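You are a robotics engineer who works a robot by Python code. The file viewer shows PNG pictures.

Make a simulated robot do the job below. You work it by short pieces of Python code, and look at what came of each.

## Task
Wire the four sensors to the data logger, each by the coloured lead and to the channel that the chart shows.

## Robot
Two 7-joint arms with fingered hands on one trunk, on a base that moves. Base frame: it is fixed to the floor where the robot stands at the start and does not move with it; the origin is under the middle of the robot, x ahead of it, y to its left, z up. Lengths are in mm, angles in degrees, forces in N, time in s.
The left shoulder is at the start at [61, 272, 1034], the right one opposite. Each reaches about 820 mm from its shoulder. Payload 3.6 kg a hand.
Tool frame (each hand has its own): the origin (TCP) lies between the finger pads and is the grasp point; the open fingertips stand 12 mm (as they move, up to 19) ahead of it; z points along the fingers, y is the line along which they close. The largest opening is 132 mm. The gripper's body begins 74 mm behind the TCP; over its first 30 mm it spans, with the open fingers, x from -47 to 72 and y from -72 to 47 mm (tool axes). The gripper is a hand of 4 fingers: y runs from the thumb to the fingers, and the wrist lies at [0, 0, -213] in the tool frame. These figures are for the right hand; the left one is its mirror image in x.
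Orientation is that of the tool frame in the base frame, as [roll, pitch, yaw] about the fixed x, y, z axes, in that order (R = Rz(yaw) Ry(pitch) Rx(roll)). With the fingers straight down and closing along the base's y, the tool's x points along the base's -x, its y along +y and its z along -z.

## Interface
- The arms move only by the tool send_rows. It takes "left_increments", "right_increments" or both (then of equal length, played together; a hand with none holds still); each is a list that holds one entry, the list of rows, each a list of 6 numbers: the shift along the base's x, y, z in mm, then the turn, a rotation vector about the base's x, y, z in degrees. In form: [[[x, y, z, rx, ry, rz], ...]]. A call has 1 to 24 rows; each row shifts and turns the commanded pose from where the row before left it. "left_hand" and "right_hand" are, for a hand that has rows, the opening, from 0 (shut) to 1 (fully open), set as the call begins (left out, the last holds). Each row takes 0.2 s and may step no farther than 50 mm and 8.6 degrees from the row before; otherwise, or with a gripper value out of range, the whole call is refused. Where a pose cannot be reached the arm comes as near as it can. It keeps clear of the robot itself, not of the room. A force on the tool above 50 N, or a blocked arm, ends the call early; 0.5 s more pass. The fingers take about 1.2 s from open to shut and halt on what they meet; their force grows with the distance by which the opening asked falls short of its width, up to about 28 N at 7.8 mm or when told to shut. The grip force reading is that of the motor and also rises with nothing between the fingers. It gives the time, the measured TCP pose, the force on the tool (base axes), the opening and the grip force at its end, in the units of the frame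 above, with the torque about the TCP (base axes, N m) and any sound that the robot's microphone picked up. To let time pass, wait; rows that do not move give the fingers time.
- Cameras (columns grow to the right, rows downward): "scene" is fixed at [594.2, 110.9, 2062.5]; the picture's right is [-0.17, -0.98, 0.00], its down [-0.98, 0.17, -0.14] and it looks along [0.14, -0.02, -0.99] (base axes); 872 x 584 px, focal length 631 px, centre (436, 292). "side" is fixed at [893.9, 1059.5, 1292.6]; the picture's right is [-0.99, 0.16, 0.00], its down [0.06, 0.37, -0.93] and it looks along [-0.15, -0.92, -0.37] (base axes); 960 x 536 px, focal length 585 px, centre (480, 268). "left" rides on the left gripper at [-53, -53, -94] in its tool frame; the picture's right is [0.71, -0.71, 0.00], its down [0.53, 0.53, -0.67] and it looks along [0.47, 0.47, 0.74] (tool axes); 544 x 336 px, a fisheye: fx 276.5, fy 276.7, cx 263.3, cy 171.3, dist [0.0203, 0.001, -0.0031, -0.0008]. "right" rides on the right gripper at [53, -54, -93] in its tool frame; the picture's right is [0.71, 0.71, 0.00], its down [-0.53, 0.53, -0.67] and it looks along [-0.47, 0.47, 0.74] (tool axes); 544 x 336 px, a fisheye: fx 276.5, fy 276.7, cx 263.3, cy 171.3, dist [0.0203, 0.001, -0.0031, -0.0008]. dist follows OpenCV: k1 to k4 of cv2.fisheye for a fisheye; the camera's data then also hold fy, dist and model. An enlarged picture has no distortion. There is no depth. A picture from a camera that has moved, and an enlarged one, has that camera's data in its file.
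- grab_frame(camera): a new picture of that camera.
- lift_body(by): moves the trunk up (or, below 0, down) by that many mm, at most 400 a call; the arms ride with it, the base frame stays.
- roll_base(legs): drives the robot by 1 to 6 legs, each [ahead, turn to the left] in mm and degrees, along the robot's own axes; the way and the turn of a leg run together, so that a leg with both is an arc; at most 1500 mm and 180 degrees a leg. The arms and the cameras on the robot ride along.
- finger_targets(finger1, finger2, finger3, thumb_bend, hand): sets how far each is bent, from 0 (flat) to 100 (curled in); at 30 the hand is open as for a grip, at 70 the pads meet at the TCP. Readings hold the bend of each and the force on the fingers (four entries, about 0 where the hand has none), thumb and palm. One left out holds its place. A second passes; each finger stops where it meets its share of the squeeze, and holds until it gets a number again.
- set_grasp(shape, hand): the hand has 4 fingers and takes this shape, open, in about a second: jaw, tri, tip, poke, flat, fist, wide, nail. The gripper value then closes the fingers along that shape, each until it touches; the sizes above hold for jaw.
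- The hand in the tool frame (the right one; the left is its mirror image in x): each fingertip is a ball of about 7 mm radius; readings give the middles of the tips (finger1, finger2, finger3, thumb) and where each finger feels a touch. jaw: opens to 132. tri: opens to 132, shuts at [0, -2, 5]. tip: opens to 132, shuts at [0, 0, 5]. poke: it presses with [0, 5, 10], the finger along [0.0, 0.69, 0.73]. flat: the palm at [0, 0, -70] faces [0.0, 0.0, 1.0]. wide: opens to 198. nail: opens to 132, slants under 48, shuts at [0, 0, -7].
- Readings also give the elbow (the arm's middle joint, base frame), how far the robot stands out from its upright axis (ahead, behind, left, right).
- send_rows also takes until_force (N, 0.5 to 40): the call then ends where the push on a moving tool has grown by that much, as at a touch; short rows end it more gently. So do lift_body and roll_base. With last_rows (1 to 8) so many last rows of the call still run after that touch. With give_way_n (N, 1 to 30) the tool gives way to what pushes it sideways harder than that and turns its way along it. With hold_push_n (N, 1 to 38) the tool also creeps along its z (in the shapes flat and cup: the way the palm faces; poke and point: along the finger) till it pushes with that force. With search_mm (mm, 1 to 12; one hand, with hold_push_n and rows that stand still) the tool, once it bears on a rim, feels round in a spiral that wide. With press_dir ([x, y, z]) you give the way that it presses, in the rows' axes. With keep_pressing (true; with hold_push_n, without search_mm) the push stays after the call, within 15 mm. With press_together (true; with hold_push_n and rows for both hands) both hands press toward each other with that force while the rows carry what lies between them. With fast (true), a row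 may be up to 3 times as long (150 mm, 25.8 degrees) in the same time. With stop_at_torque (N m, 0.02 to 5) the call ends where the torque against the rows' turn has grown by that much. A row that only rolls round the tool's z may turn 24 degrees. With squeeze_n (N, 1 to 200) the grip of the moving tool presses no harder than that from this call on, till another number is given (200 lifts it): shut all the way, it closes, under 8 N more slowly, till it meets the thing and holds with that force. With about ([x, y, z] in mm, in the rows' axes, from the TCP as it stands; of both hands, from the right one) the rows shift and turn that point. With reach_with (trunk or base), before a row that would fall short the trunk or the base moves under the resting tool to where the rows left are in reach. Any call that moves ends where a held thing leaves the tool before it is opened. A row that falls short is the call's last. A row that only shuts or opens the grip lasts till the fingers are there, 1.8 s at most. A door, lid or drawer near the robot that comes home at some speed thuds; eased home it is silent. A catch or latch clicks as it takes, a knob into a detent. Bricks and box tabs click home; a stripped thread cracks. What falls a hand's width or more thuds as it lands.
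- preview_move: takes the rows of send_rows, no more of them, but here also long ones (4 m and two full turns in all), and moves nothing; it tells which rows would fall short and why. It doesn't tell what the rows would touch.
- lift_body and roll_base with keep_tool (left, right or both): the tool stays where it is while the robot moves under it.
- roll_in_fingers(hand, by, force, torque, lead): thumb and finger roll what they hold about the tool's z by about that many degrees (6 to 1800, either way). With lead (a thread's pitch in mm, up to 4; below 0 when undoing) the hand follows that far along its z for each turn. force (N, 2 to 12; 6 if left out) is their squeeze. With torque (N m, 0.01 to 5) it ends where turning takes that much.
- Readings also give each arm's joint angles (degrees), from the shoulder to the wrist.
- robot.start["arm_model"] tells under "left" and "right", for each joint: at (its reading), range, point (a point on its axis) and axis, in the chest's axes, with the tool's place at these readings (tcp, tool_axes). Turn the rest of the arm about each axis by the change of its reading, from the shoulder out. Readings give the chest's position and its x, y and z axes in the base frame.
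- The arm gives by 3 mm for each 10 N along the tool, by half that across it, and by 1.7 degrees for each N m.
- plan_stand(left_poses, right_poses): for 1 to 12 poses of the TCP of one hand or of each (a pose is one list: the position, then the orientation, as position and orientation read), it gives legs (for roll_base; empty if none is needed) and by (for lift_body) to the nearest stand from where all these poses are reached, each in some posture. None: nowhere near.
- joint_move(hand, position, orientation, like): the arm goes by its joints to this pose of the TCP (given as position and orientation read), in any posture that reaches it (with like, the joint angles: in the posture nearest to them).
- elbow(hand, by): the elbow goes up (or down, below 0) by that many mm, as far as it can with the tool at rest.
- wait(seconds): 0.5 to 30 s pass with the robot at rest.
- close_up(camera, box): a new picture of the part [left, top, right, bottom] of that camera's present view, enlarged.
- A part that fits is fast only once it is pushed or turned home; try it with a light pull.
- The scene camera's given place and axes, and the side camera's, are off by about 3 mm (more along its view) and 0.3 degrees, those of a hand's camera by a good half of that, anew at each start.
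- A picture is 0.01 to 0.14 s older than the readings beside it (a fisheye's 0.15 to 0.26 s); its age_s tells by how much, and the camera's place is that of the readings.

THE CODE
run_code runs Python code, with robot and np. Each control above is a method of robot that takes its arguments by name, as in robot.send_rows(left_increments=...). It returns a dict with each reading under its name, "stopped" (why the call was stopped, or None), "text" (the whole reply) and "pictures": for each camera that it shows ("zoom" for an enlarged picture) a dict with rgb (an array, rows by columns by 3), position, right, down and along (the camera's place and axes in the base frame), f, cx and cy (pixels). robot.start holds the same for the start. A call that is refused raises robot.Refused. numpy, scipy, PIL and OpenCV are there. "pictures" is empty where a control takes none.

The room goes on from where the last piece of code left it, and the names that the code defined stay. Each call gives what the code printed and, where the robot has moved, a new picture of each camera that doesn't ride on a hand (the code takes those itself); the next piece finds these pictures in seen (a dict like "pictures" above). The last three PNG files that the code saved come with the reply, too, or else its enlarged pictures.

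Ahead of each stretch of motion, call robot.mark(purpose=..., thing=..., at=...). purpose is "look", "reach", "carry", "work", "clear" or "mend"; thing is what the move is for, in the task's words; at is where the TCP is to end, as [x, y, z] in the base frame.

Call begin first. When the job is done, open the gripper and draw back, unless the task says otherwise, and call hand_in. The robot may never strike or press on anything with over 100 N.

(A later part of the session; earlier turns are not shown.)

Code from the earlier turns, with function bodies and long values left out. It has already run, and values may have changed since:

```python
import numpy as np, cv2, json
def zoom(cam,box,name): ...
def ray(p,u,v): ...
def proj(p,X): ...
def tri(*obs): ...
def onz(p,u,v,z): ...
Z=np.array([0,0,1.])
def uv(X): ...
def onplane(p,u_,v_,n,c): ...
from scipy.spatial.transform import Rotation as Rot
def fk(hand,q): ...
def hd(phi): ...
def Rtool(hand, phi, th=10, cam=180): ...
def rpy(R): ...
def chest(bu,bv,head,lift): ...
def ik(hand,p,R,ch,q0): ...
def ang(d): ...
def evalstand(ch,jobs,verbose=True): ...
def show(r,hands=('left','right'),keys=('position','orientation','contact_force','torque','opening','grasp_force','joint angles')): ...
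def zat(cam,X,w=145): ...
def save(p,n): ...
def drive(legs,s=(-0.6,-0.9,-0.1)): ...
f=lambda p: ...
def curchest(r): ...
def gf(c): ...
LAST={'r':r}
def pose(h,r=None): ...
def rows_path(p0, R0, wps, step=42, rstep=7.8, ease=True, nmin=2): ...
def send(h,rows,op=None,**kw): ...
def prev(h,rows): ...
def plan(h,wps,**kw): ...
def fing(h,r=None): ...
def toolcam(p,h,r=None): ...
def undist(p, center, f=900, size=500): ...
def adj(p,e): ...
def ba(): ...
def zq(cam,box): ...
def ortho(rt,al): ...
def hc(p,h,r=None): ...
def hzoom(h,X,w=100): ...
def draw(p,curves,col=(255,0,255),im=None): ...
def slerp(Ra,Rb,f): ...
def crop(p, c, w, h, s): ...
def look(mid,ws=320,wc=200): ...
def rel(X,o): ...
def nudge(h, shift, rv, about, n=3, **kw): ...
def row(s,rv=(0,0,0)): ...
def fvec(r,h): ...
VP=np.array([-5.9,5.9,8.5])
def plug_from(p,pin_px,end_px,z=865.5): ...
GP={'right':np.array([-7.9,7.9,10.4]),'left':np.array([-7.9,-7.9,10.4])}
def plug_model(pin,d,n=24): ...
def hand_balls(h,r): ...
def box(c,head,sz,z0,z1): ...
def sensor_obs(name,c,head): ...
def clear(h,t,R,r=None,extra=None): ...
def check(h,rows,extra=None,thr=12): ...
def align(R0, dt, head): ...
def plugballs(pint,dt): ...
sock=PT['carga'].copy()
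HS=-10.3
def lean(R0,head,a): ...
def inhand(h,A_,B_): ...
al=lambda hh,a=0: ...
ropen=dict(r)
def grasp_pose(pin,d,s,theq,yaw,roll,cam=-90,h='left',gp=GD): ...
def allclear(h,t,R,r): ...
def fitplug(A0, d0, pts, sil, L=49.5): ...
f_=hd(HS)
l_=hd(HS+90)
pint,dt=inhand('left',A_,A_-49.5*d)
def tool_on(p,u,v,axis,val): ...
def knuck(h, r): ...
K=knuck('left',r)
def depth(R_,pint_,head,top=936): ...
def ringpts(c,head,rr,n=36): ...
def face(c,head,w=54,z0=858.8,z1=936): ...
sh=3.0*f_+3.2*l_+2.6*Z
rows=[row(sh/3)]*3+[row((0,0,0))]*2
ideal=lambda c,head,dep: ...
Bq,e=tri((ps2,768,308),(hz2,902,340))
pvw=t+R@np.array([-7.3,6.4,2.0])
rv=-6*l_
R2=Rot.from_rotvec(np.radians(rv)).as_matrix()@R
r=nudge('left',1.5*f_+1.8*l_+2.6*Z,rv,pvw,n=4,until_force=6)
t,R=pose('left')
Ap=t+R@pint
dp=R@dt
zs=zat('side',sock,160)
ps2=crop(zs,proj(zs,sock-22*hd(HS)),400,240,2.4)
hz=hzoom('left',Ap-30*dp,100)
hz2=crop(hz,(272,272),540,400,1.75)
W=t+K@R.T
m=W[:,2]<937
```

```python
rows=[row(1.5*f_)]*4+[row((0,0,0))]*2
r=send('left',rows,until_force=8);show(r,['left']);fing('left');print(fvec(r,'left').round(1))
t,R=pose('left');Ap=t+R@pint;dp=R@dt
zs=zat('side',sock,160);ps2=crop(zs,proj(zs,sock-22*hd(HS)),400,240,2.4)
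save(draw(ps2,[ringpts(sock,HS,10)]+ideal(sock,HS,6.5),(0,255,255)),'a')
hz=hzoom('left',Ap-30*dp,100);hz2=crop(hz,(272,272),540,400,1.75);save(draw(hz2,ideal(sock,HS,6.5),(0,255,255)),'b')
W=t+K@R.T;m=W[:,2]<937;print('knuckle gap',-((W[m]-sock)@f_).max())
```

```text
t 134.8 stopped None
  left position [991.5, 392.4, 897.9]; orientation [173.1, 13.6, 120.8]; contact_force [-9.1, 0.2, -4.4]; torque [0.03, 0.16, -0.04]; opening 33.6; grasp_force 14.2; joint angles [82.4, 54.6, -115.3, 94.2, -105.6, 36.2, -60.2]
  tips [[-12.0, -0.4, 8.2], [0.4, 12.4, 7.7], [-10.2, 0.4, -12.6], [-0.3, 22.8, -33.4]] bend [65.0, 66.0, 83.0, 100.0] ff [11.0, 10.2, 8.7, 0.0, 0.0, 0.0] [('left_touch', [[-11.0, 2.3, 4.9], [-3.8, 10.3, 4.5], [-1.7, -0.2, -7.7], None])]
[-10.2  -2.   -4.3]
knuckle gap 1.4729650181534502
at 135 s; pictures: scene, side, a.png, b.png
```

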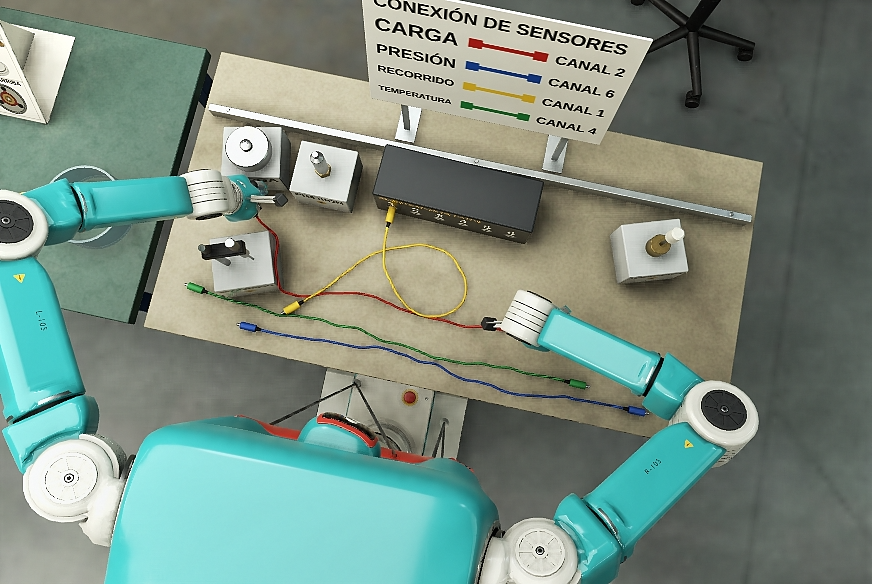

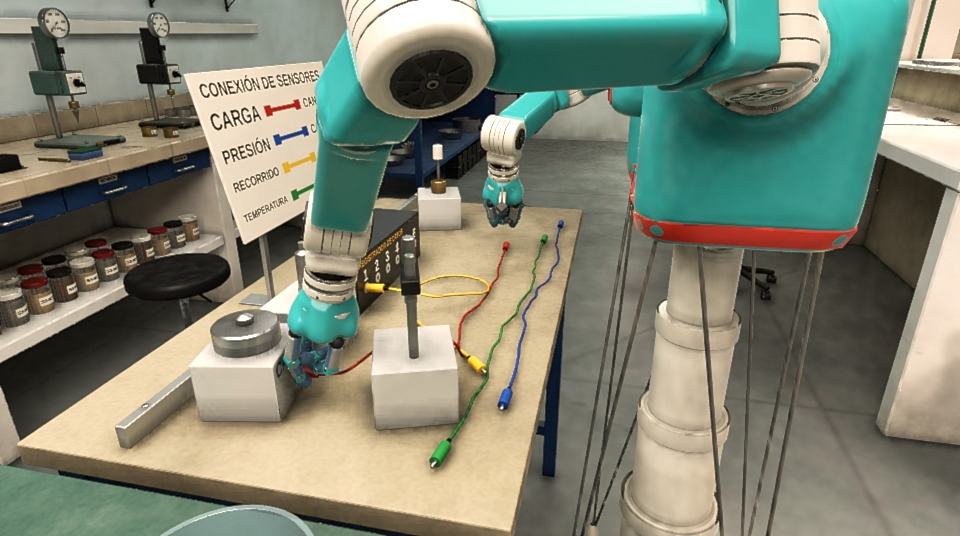

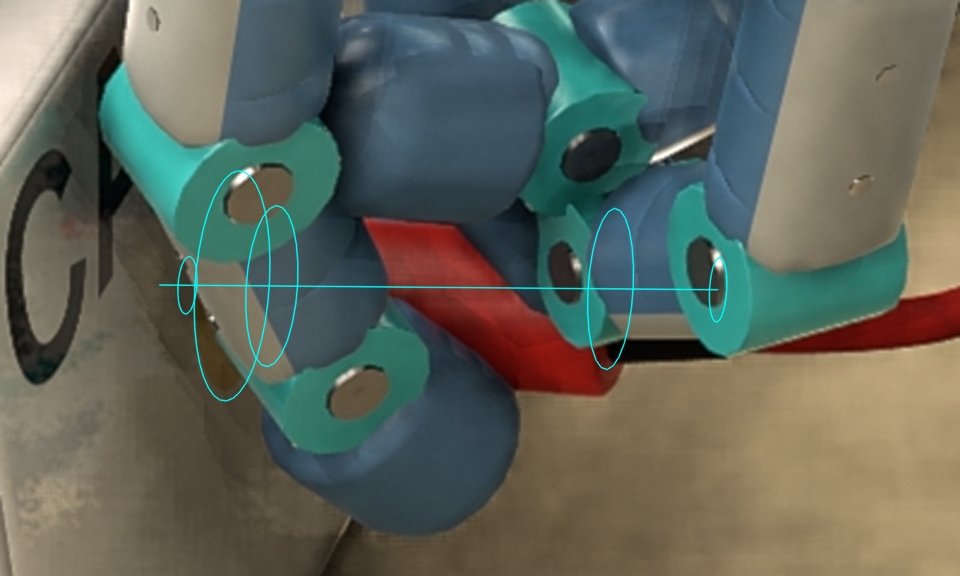

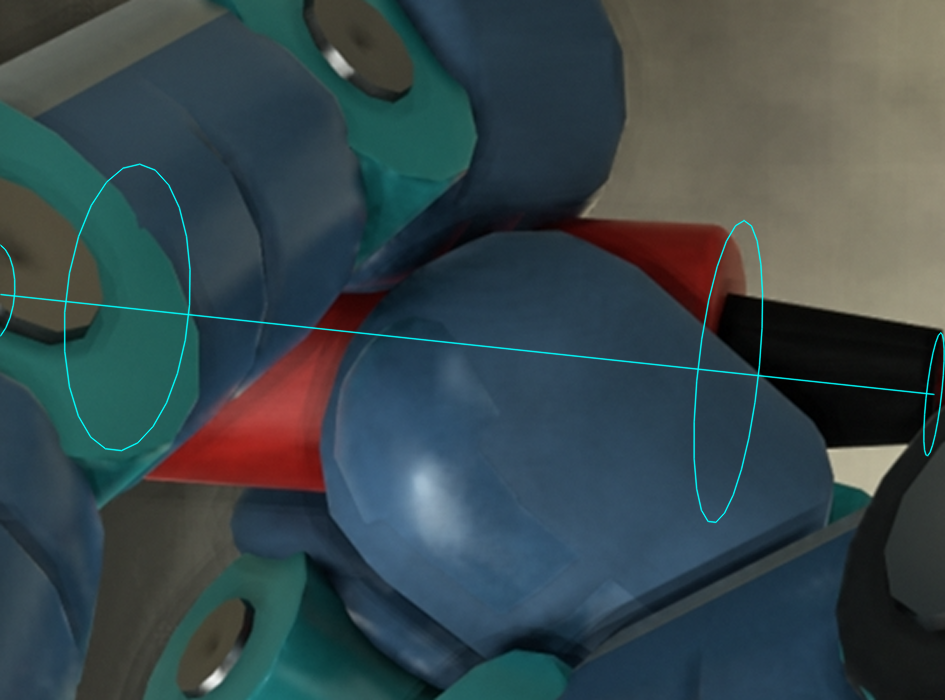

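```python
t,R=pose('left')
print('VP now',rel(t+R@VP,sock).round(1))
hh=R@np.array([-1,1,0])/2**.5;print('hand heading',ang(hh),'lean',np.degrees(np.arcsin(hh[2])),'roll',np.degrees(np.arcsin((R@np.array([1,1,0])/2**.5)[2])))
for th in (13,15,17):
  for ro in (0,4,8):
    R2=Rot.from_rotvec(f_*np.radians(ro)).as_matrix()@Rtool('left',HS,th,-90)
    t2=sock-41*f_-2.8*Z-R2@VP
    print(th,ro,t2.round(1),R2[:,2].round(2),allclear('left',t2,R2,ropen))
```

```text
VP now [-19.4  -0.3  -6. ]
hand heading -12.749161670081323 lean 14.408776761108237 roll -4.80144129045967
13 0 [970.2 395.4 901.4] [ 0.22 -0.04 -0.97] {'rec': 13.1, 'carga': 14.9}
13 4 [970.1 394.9 901.4] [ 0.23  0.03 -0.97] {'rec': 11.5, 'carga': 14.6}
13 8 [970.  394.5 901.3] [ 0.25  0.09 -0.96] {'rec': 9.9, 'carga': 14.6}
15 0 [970.  395.4 901.1] [ 0.25 -0.05 -0.97] {'rec': 10.6, 'rec probe': 10.6}
15 4 [969.9 395.  901. ] [ 0.27  0.02 -0.96] {'rec': 9.1, 'rec probe': 8.7, 'rec bar': 13.4}
15 8 [969.8 394.6 901. ] [ 0.28  0.09 -0.96] {'rec': 7.4, 'rec probe': 8.9, 'rec bar': 12.5}
17 0 [969.8 395.4 900.7] [ 0.29 -0.05 -0.96] {'rec': 8.2, 'rec probe': 4.5, 'rec bar': 9.7}
17 4 [969.7 395.1 900.7] [ 0.3   0.01 -0.95] {'rec': 6.6, 'rec probe': 2.6, 'rec bar': 8.1}
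17 8 [969.7 394.7 900.6] [ 0.31  0.08 -0.95] {'rec': 5.0, 'rec probe': 2.9, 'rec bar': 7.2}
at 135 s; pictures: none, as the robot has not moved
```

```python
r=send('left',[row(-2*f_),row(-2*f_)]);print(fvec(r,'left').round(1))
r=robot.finger_targets(finger1=61,finger2=61,finger3=88,hand='left');LAST['r']=r;fing('left');print(fvec(r,'left').round(1))
t,R=pose('left');vp=rel(t+R@VP,sock);print('VP',vp.round(1))
zs=zat('side',sock,160);ps2=crop(zs,proj(zs,sock-22*hd(HS)),400,240,2.4)
save(draw(ps2,[ringpts(sock,HS,10)]+ideal(sock,HS,6.5),(0,255,255)),'a')
hz=hzoom('left',sock-30*f_,120);hz2=crop(hz,(272,272),540,400,1.75);save(draw(hz2,ideal(sock,HS,6.5),(0,255,255)),'b')
```

```text
[-2.8 -2.4 -4.5]
  tips [[-18.3, 0.1, 8.7], [-0.2, 17.0, 9.2], [-11.5, 0.3, -16.0], [-0.2, 23.3, -33.6]] bend [61.0, 61.0, 86.0, 100.0] ff [0.3, 0.0, 0.0, 0.1, 0.0, 0.0] []
[-2.6 -1.2 -1.5]
VP [-17.5   1.2  -3.5]
at 137 s; pictures: scene, side, a.png, b.png
```

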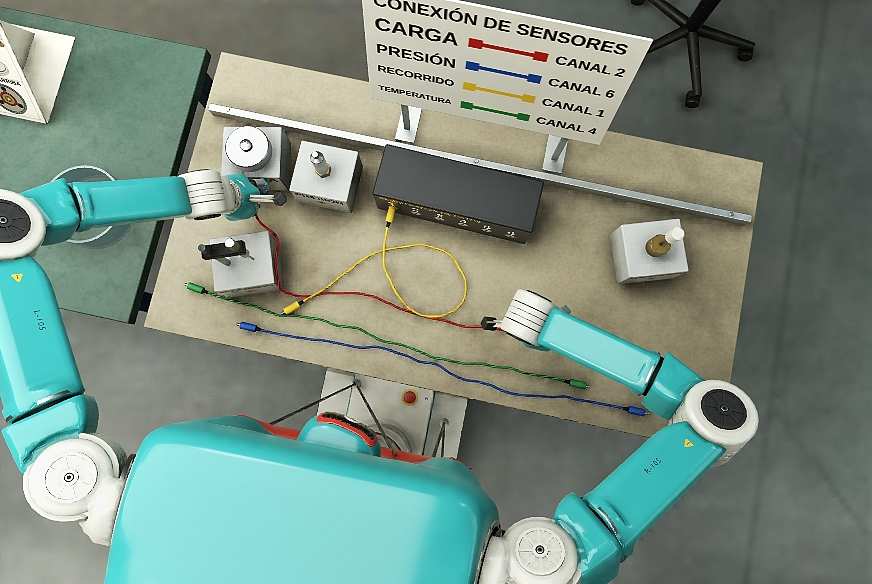

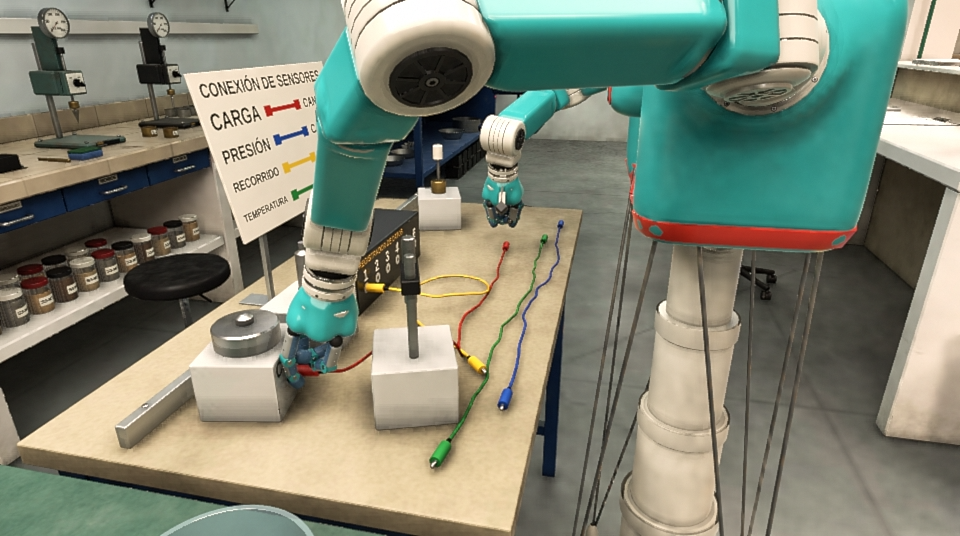

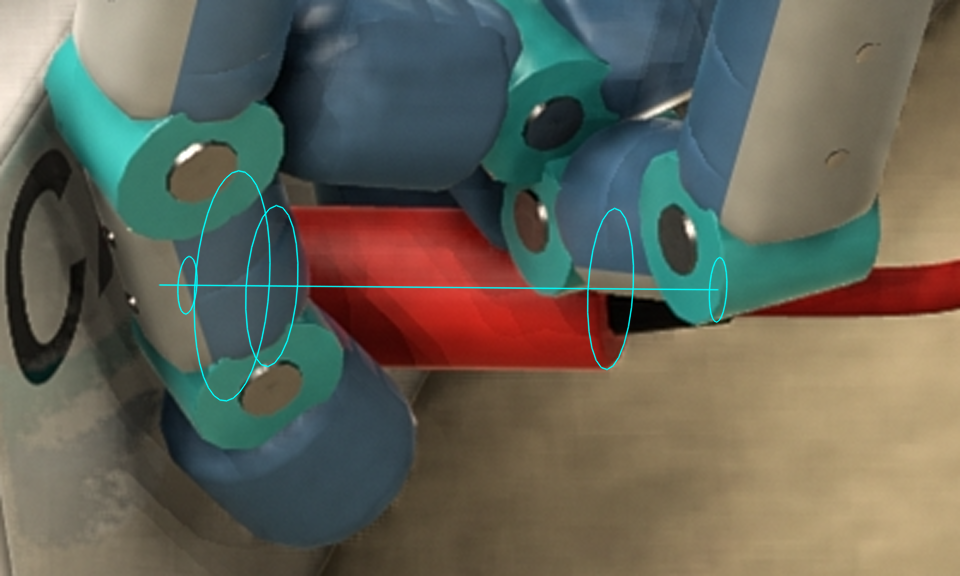

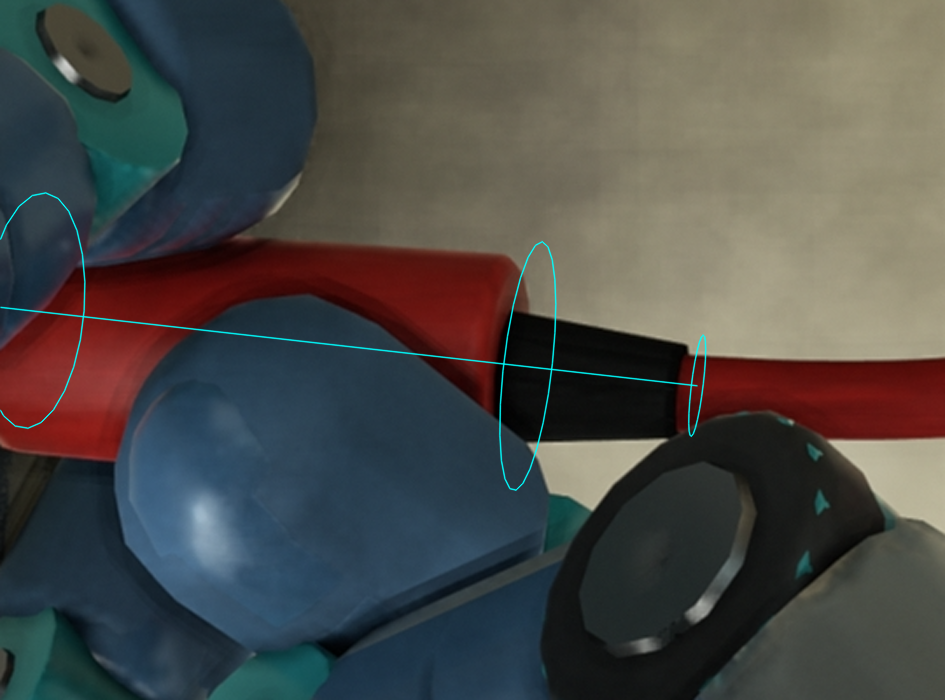

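```python
sh=-24*f_-0.8*l_+0.5*Z
r=send('left',[row(sh*k) for k in (0.2,0.35,0.3,0.15)]);show(r,['left']);print(fvec(r,'left').round(1))
t,R=pose('left');vp=rel(t+R@VP,sock);print('VP',vp.round(1))
if not r['stopped'] and abs(vp[1])<2.5:
    r=robot.finger_targets(finger1=70,finger2=70,hand='left');LAST['r']=r;fing('left');print(fvec(r,'left').round(1))
zs=zat('side',sock,160);ps2=crop(zs,proj(zs,sock-26*hd(HS)),400,240,2.4)
save(draw(ps2,[ringpts(sock,HS,10)]+ideal(sock,HS,6.5),(0,255,255)),'a')
hz=hzoom('left',sock-30*f_,140);hz2=crop(hz,(272,272),540,400,1.75);save(draw(hz2,ideal(sock,HS,6.5),(0,255,255)),'b')
```

```text
t 138.3 stopped None
  left position [970.6, 395.7, 900.0]; orientation [172.6, 14.1, 120.8]; contact_force [0.2, 0.5, 1.0]; torque [0.0, -0.03, 0.01]; opening 36.5; grasp_force 0.0; joint angles [82.3, 56.9, -115.1, 101.0, -113.6, 37.9, -51.9]
[0.1 0.5 1. ]
VP [-40.5  -0.8  -3.8]
  tips [[-7.2, 0.1, 5.1], [0.1, 11.1, 7.8], [-10.6, -0.3, -16.1], [0.4, 21.6, -34.0]] bend [70.0, 66.0, 85.0, 99.0] ff [1.6, 1.2, 0.0, 0.0, 0.1, 0.1] [('left_touch', [[-6.1, 4.5, 1.8], [-3.8, 10.8, 3.3], None, None])]
[ 1.  -0.8 -0. ]
at 140 s; pictures: scene, side, a.png, b.png
```

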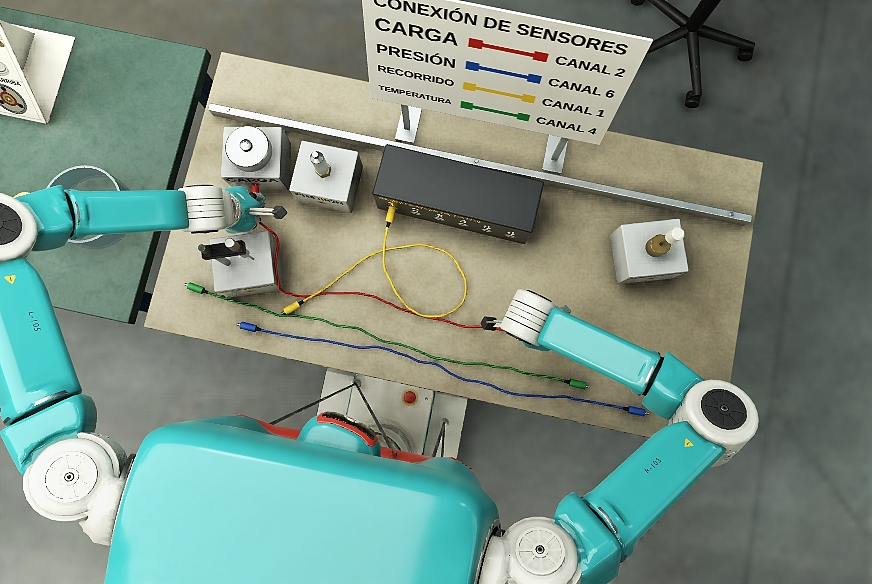

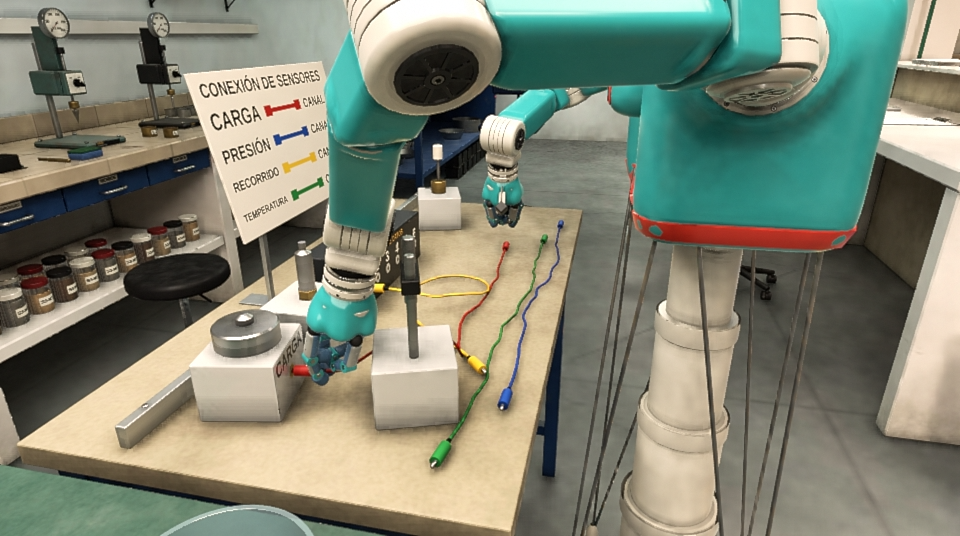

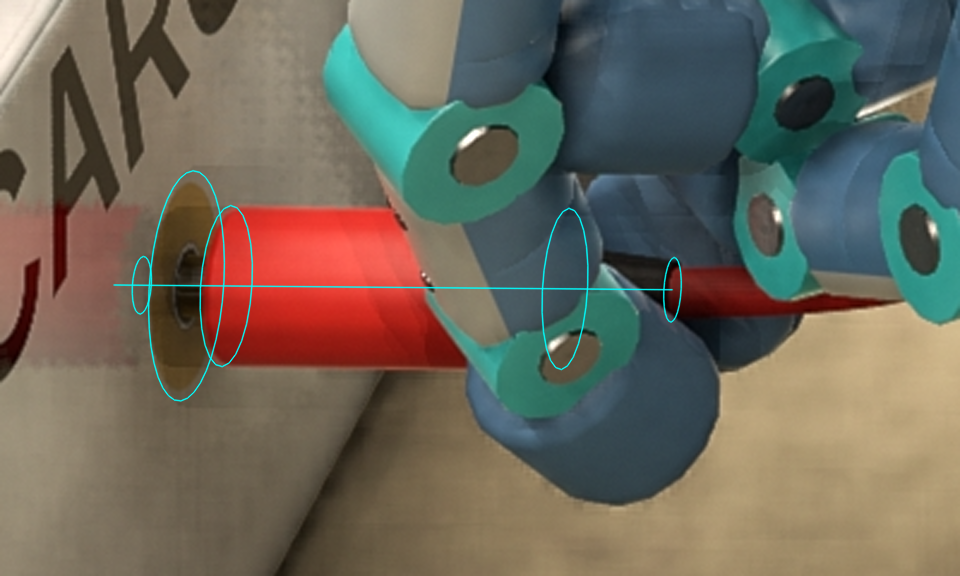

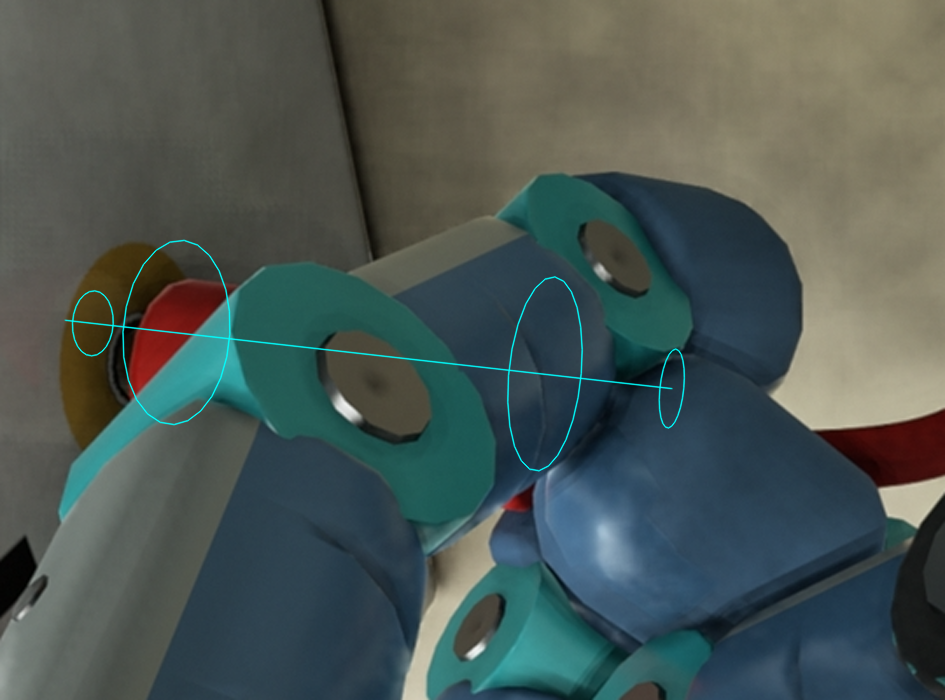

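```python
rows=[row(2*f_+0.8*l_+1.5*Z),row(3*f_+1.0*Z),row(3*f_),row(3*f_),row(2*f_),row((0,0,0)),row((0,0,0))]
r=send('left',rows,until_force=17);show(r,['left']);fing('left');print(fvec(r,'left').round(1))
t,R=pose('left');print('VP',rel(t+R@VP,sock).round(1))
zs=zat('side',sock,160);ps2=crop(zs,proj(zs,sock-26*hd(HS)),400,240,2.4)
save(draw(ps2,[ringpts(sock,HS,10)]+ideal(sock,HS,10),(0,255,255)),'a')
```

```text
t 141.2 stopped None
  left position [976.9, 395.5, 901.5]; orientation [172.9, 13.7, 121.0]; contact_force [-11.4, 2.6, -0.1]; torque [0.0, 0.03, 0.03]; opening 31.6; grasp_force 6.5; joint angles [82.6, 56.5, -115.1, 98.8, -110.0, 37.6, -55.3]
  tips [[-7.4, -0.2, 6.8], [-0.2, 8.4, 5.5], [-9.7, 0.7, -14.3], [0.4, 21.6, -34.0]] bend [68.0, 69.0, 85.0, 99.0] ff [5.3, 8.0, 0.1, 0.0, 0.0, 0.1] [('left_touch', [[-13.5, 3.8, 3.0], [-5.4, 12.1, 2.2], None, None])]
[-11.4   0.7  -0.3]
VP [-34.3   0.2  -2.4]
at 141 s; pictures: scene, side, a.png
```

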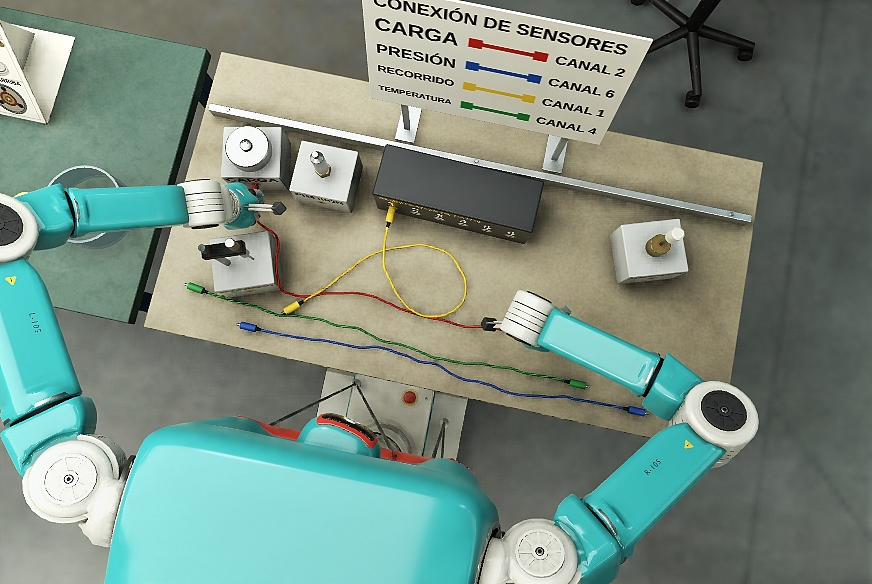

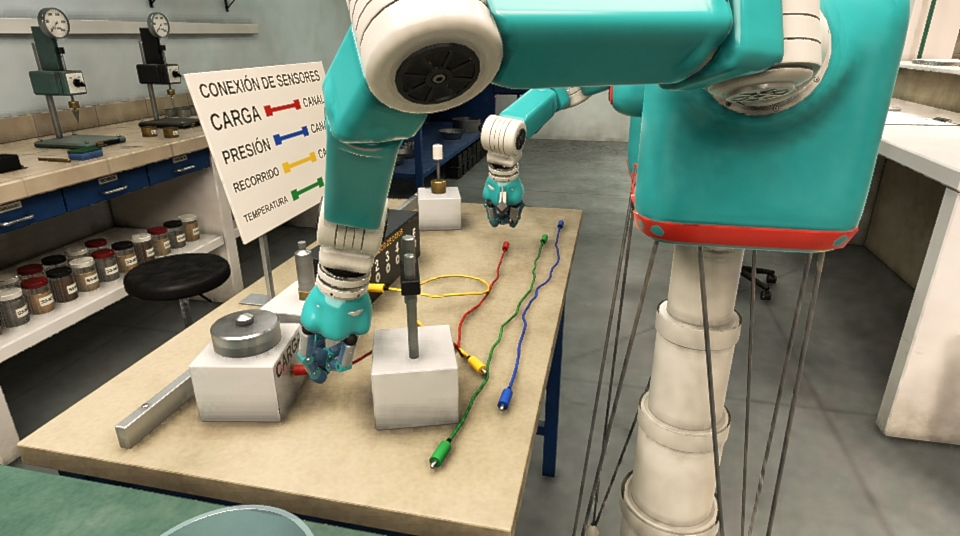

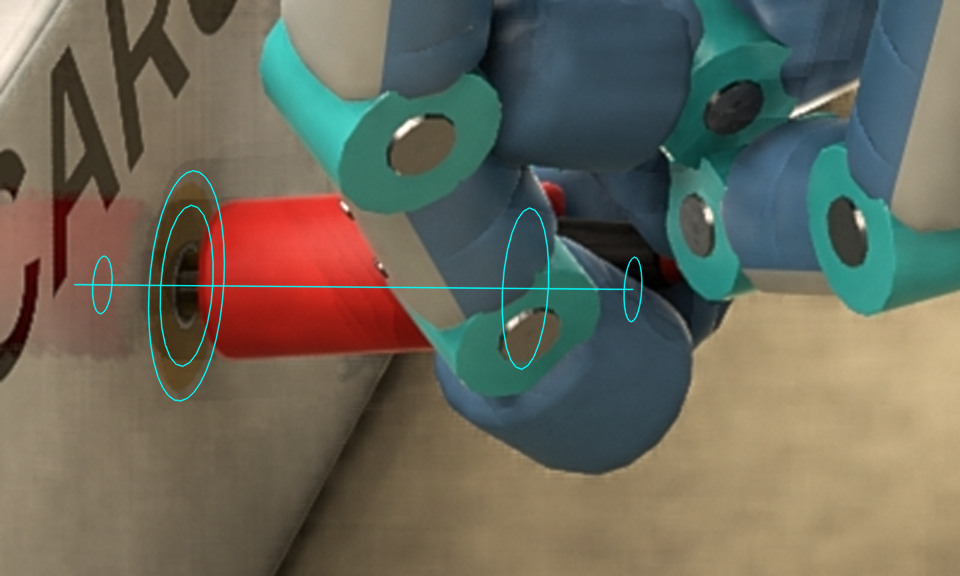

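```python
rows=[row(2*f_-1.0*Z),row(2*f_-0.6*Z),row(2*f_),row(1*f_),row((0,0,0)),row((0,0,0))]
r=send('left',rows,until_force=8);show(r,['left']);fing('left');print(fvec(r,'left').round(1))
t,R=pose('left');print('VP',rel(t+R@VP,sock).round(1))
zs=zat('side',sock,160);ps2=crop(zs,proj(zs,sock-26*hd(HS)),400,240,2.4)
save(draw(ps2,[ringpts(sock,HS,10)]+ideal(sock,HS,10),(0,255,255)),'a')
```

```text
t 142.9 stopped None
  left position [980.5, 395.2, 898.7]; orientation [173.0, 13.6, 120.9]; contact_force [-14.7, 1.3, -0.1]; torque [0.01, 0.0, 0.04]; opening 29.9; grasp_force 10.5; joint angles [82.3, 55.8, -115.0, 97.1, -108.6, 37.2, -57.0]
  tips [[-7.3, 0.2, 5.1], [0.0, 6.9, 5.3], [-10.1, -0.5, -15.1], [-0.3, 21.5, -33.7]] bend [70.0, 70.0, 85.0, 100.0] ff [10.4, 11.0, 0.0, 0.0, 0.1, 0.0] [('left_touch', [[-12.2, 4.4, 0.2], [-4.0, 13.4, 1.2], None, None])]
[-15.2  -1.   -0.1]
VP [-30.7   0.5  -5.2]
at 143 s; pictures: scene, side, a.png
```

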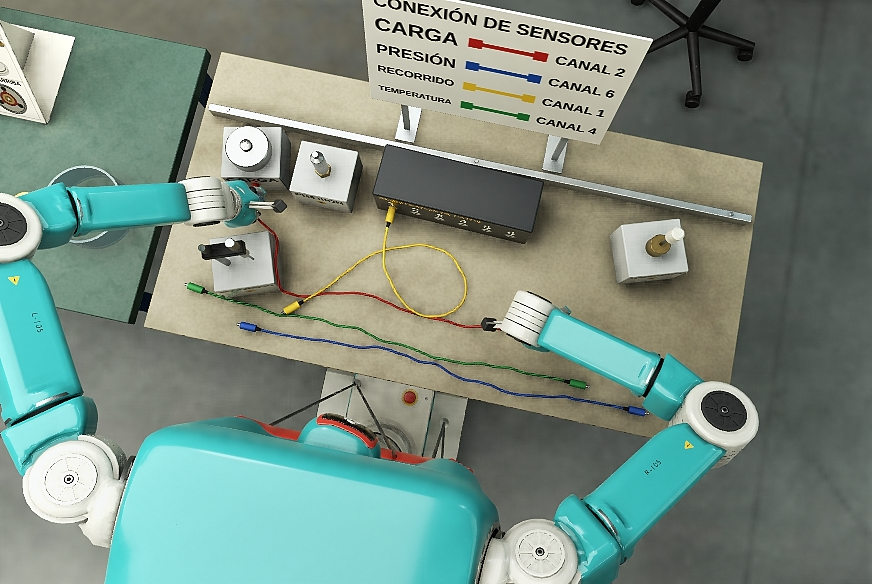

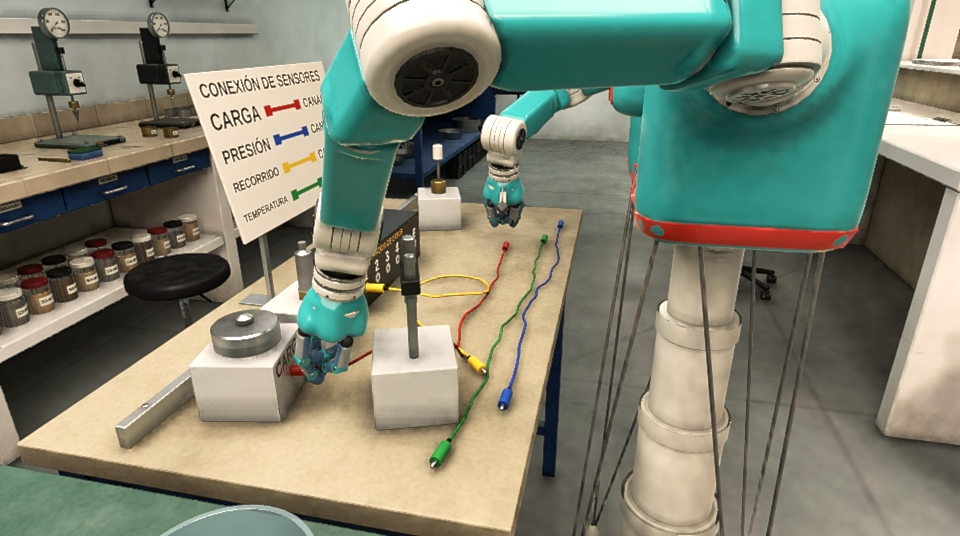

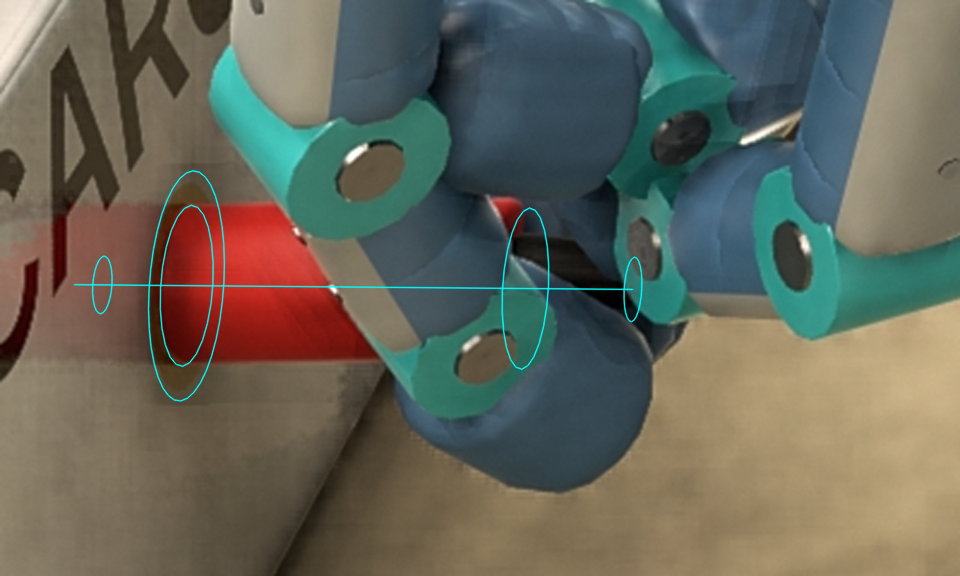

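```python
rows=[row(-5*f_+0.7*Z),row(-5*f_+0.7*Z),row(-4*f_),row(-3*f_),row(-2*f_)]
r=send('left',rows);show(r,['left']);fing('left');print(fvec(r,'left').round(1))
t,R=pose('left');print('VP',rel(t+R@VP,sock).round(1))
zs=zat('side',sock,160);ps2=crop(zs,proj(zs,sock-26*hd(HS)),400,240,2.4)
save(draw(ps2,[ringpts(sock,HS,10)]+ideal(sock,HS,10),(0,255,255)),'a')
```

```text
t 144.4 stopped None
  left position [970.9, 395.6, 902.2]; orientation [172.4, 14.1, 120.7]; contact_force [0.9, -0.8, -1.2]; torque [-0.02, -0.01, 0.01]; opening 30.4; grasp_force 0.6; joint angles [82.3, 57.1, -114.7, 100.8, -113.1, 38.3, -52.7]
  tips [[-8.5, 0.0, 5.1], [0.1, 10.1, 7.1], [-10.1, -0.5, -15.1], [-0.1, 21.3, -34.7]] bend [69.0, 67.0, 85.0, 98.0] ff [0.8, 0.1, 0.1, 0.1, 0.0, 0.0] [('left_touch', [[-8.0, 5.2, 3.2], None, None, None])]
[ 1.  -0.6 -1.2]
VP [-40.2  -0.8  -1.6]
at 144 s; pictures: scene, side, a.png
```

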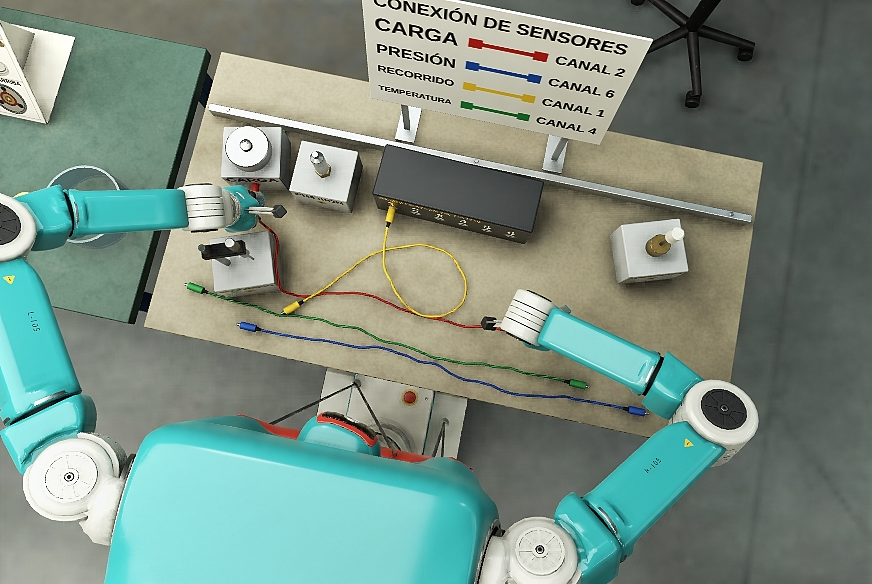

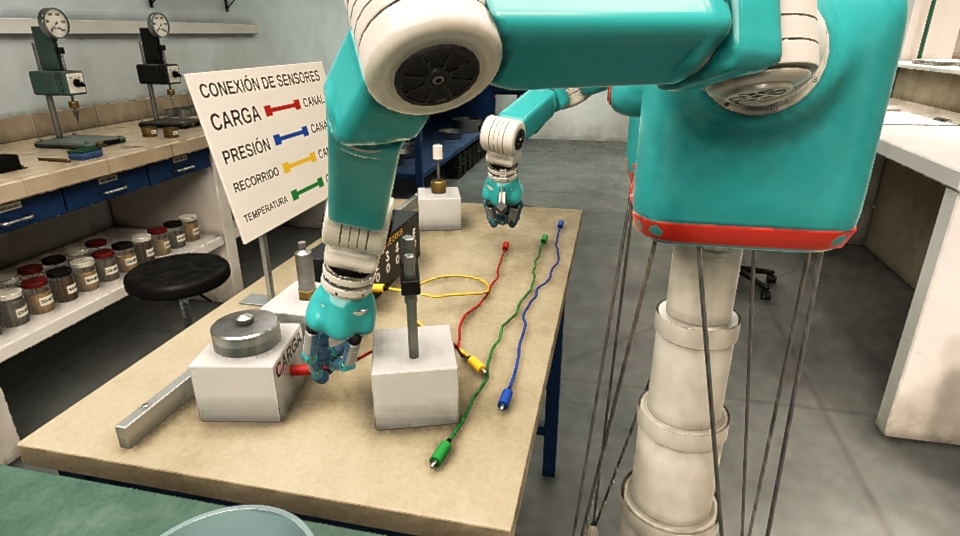

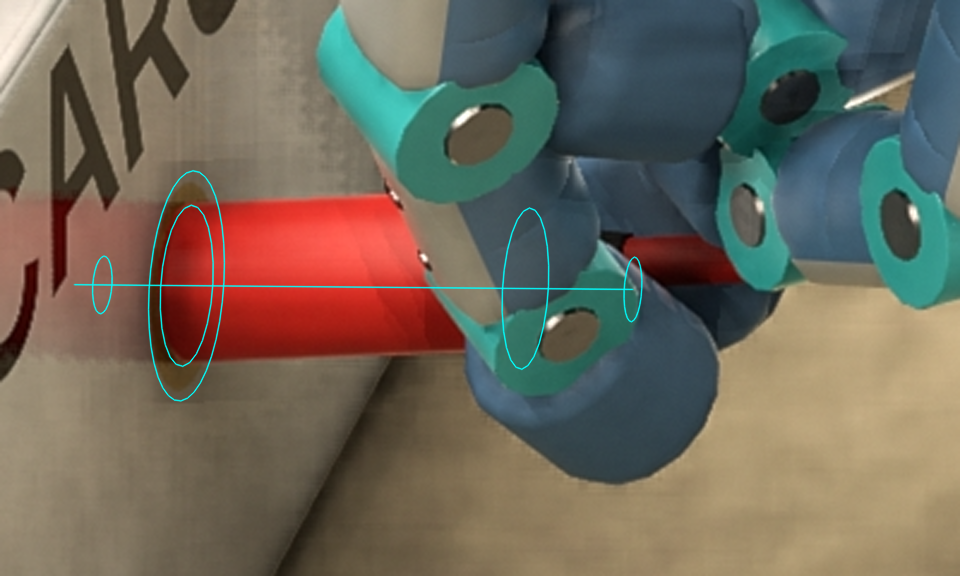

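```python
t,R=pose('left')
RL=Rtool('left',55,16,-90)
wpsL=[(t+np.array([2,-3,45]),lean(R,HS,6)),(np.array([945,340,985.]),Rtool('left',0,5,-90)),(np.array([880,295,1000.]),Rtool('left',20,8,-90)),(np.array([790,300,990.]),RL)]
rowsL=plan('left',wpsL);print(len(rowsL))
rr=dict(ropen);rr['left_bend']=[58,58,88,100];rr['left_fingertips']=[[-28,0,5],[0,28,5],[-12,0,-18],[0,23.5,-34]]
def track(h,rows,rr,extra=None):
    t_,R_=pose(h)
    for w in rows:
        for _ in range(2):
            t_=t_+np.array(w[:3])/2;R_=Rot.from_rotvec(np.radians(w[3:])/2).as_matrix()@R_
            c=allclear(h,t_,R_,rr)
            if c: print(t_.round(0),c)
track('left',rowsL,rr);print(prev('left',rowsL))
mid=np.array([665,-85,865.5])
zs=zat('side',mid,160);ps=crop(zs,proj(zs,mid),320,160,3);save(ps,'a')
g=hc(gf('right'),'right');save(cv2.resize(g['rgb'],None,fx=2,fy=2),'b')
zc=zat('scene',mid);save(zc,'c')
```

```text
11
[972. 395. 915.] {'carga': 12.5}
[973. 395. 927.] {'carga': 12.0}
every row is in reach
left fingertips at the last pose, as now bent (base frame): [[799.0, 304.0, 986.0], [790.0, 312.0, 985.0], [799.0, 299.0, 1007.0], [781.0, 315.0, 1027.0]]
at 144 s; pictures: scene, side, a.png, b.png, c.png
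```

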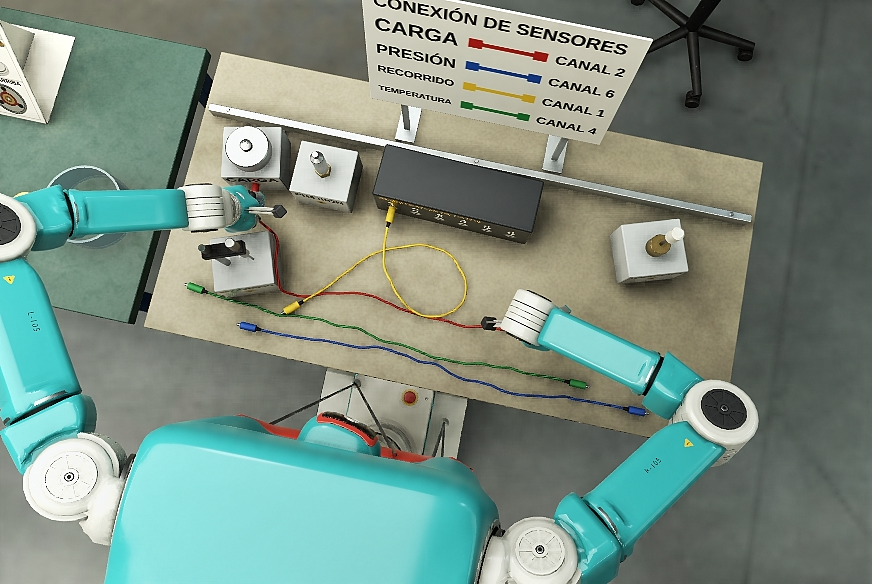

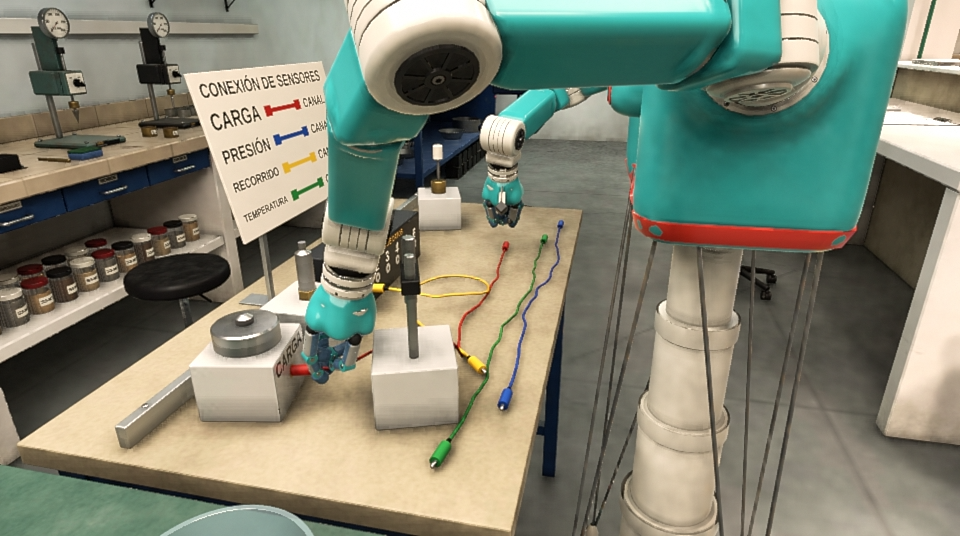

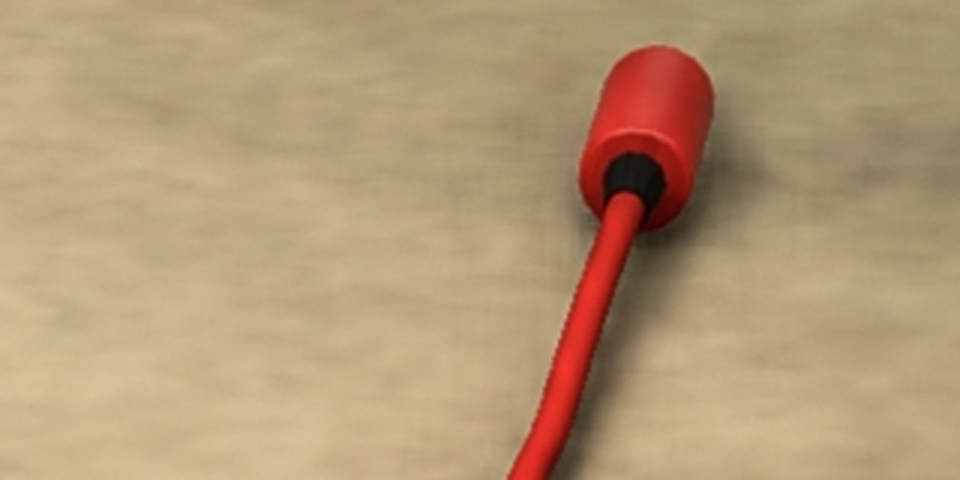

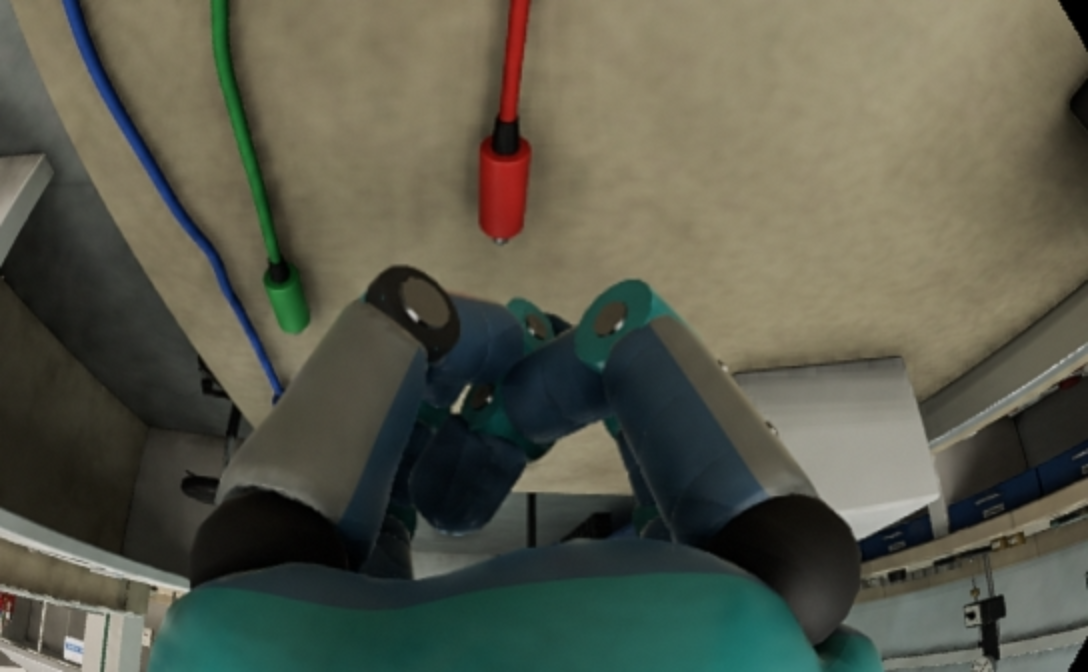

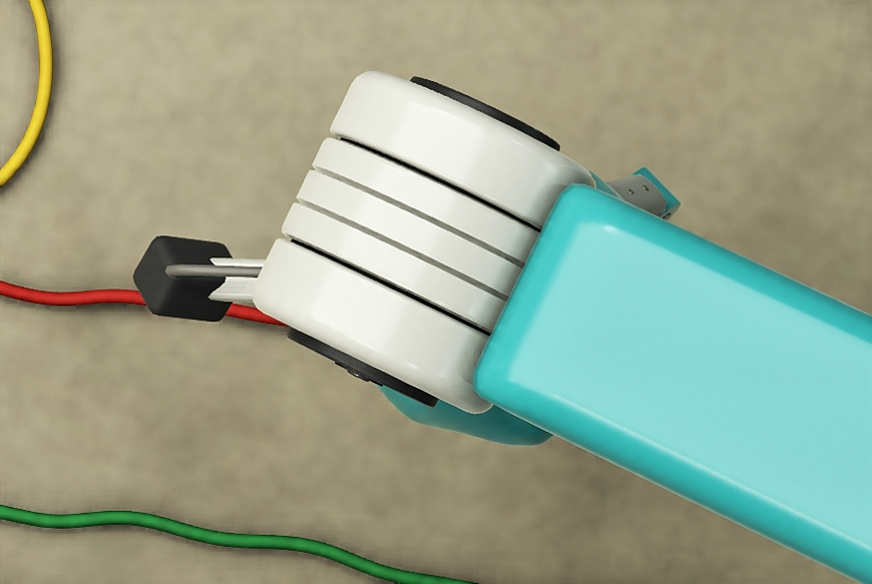

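```python
Xr=onz(g,252,92,865.5);print(Xr)
hz=hzoom('right',Xr,90);save(hz,'b')
```

```text
[ 638.7 -115.2  865.5]
at 144 s; pictures: b.png
```

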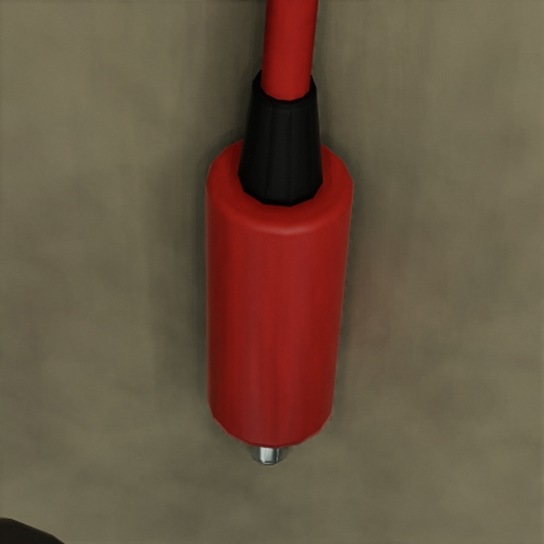

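```python
A_,d=fitplug(Xr+22*hd(-105),hd(-105),[(hz,286,85,49.5),(hz,281,183,40),(hz,268,459,0.5),(ps,626,203,49.5),(ps,636,180,40)],
  [(hz,205,200,7),(hz,209,400,7),(hz,353,200,7),(hz,333,405,7),(ps,583,165,7),(ps,605,80,7),(ps,713,105,7),(ps,695,180,7)])
print(plug_from(hz,(268,459),(286,85)))
save(draw(hz,plug_model(A_,d),(0,255,255)),'b');save(draw(ps,plug_model(A_,d),(0,255,255)),'a')
t,R=pose('right');print(t,GP)
```

```text
pin [ 630.9 -140.1  866. ] heading -107.3 pitch 0.3 res [-0.2 -0.2  0.2  0.   0.3 -0.2  0.1 -0.   0.  -0.2  0.1 -0.3  0.  -0.1  0.2  0.  -0.2 -0.1 -0.2 -0.5 -0.1 -0.4 -0.1]
(array([ 630.92, -139.71,  865.5 ]), np.float64(-107.52556837372288), np.float64(49.81214711292819))
[ 647.  -108.9  914.5] {'right': array([-7.9,  7.9, 10.4]), 'left': array([-7.9,  7.9, 10.4])}
at 144 s; pictures: b.png, a.png
```

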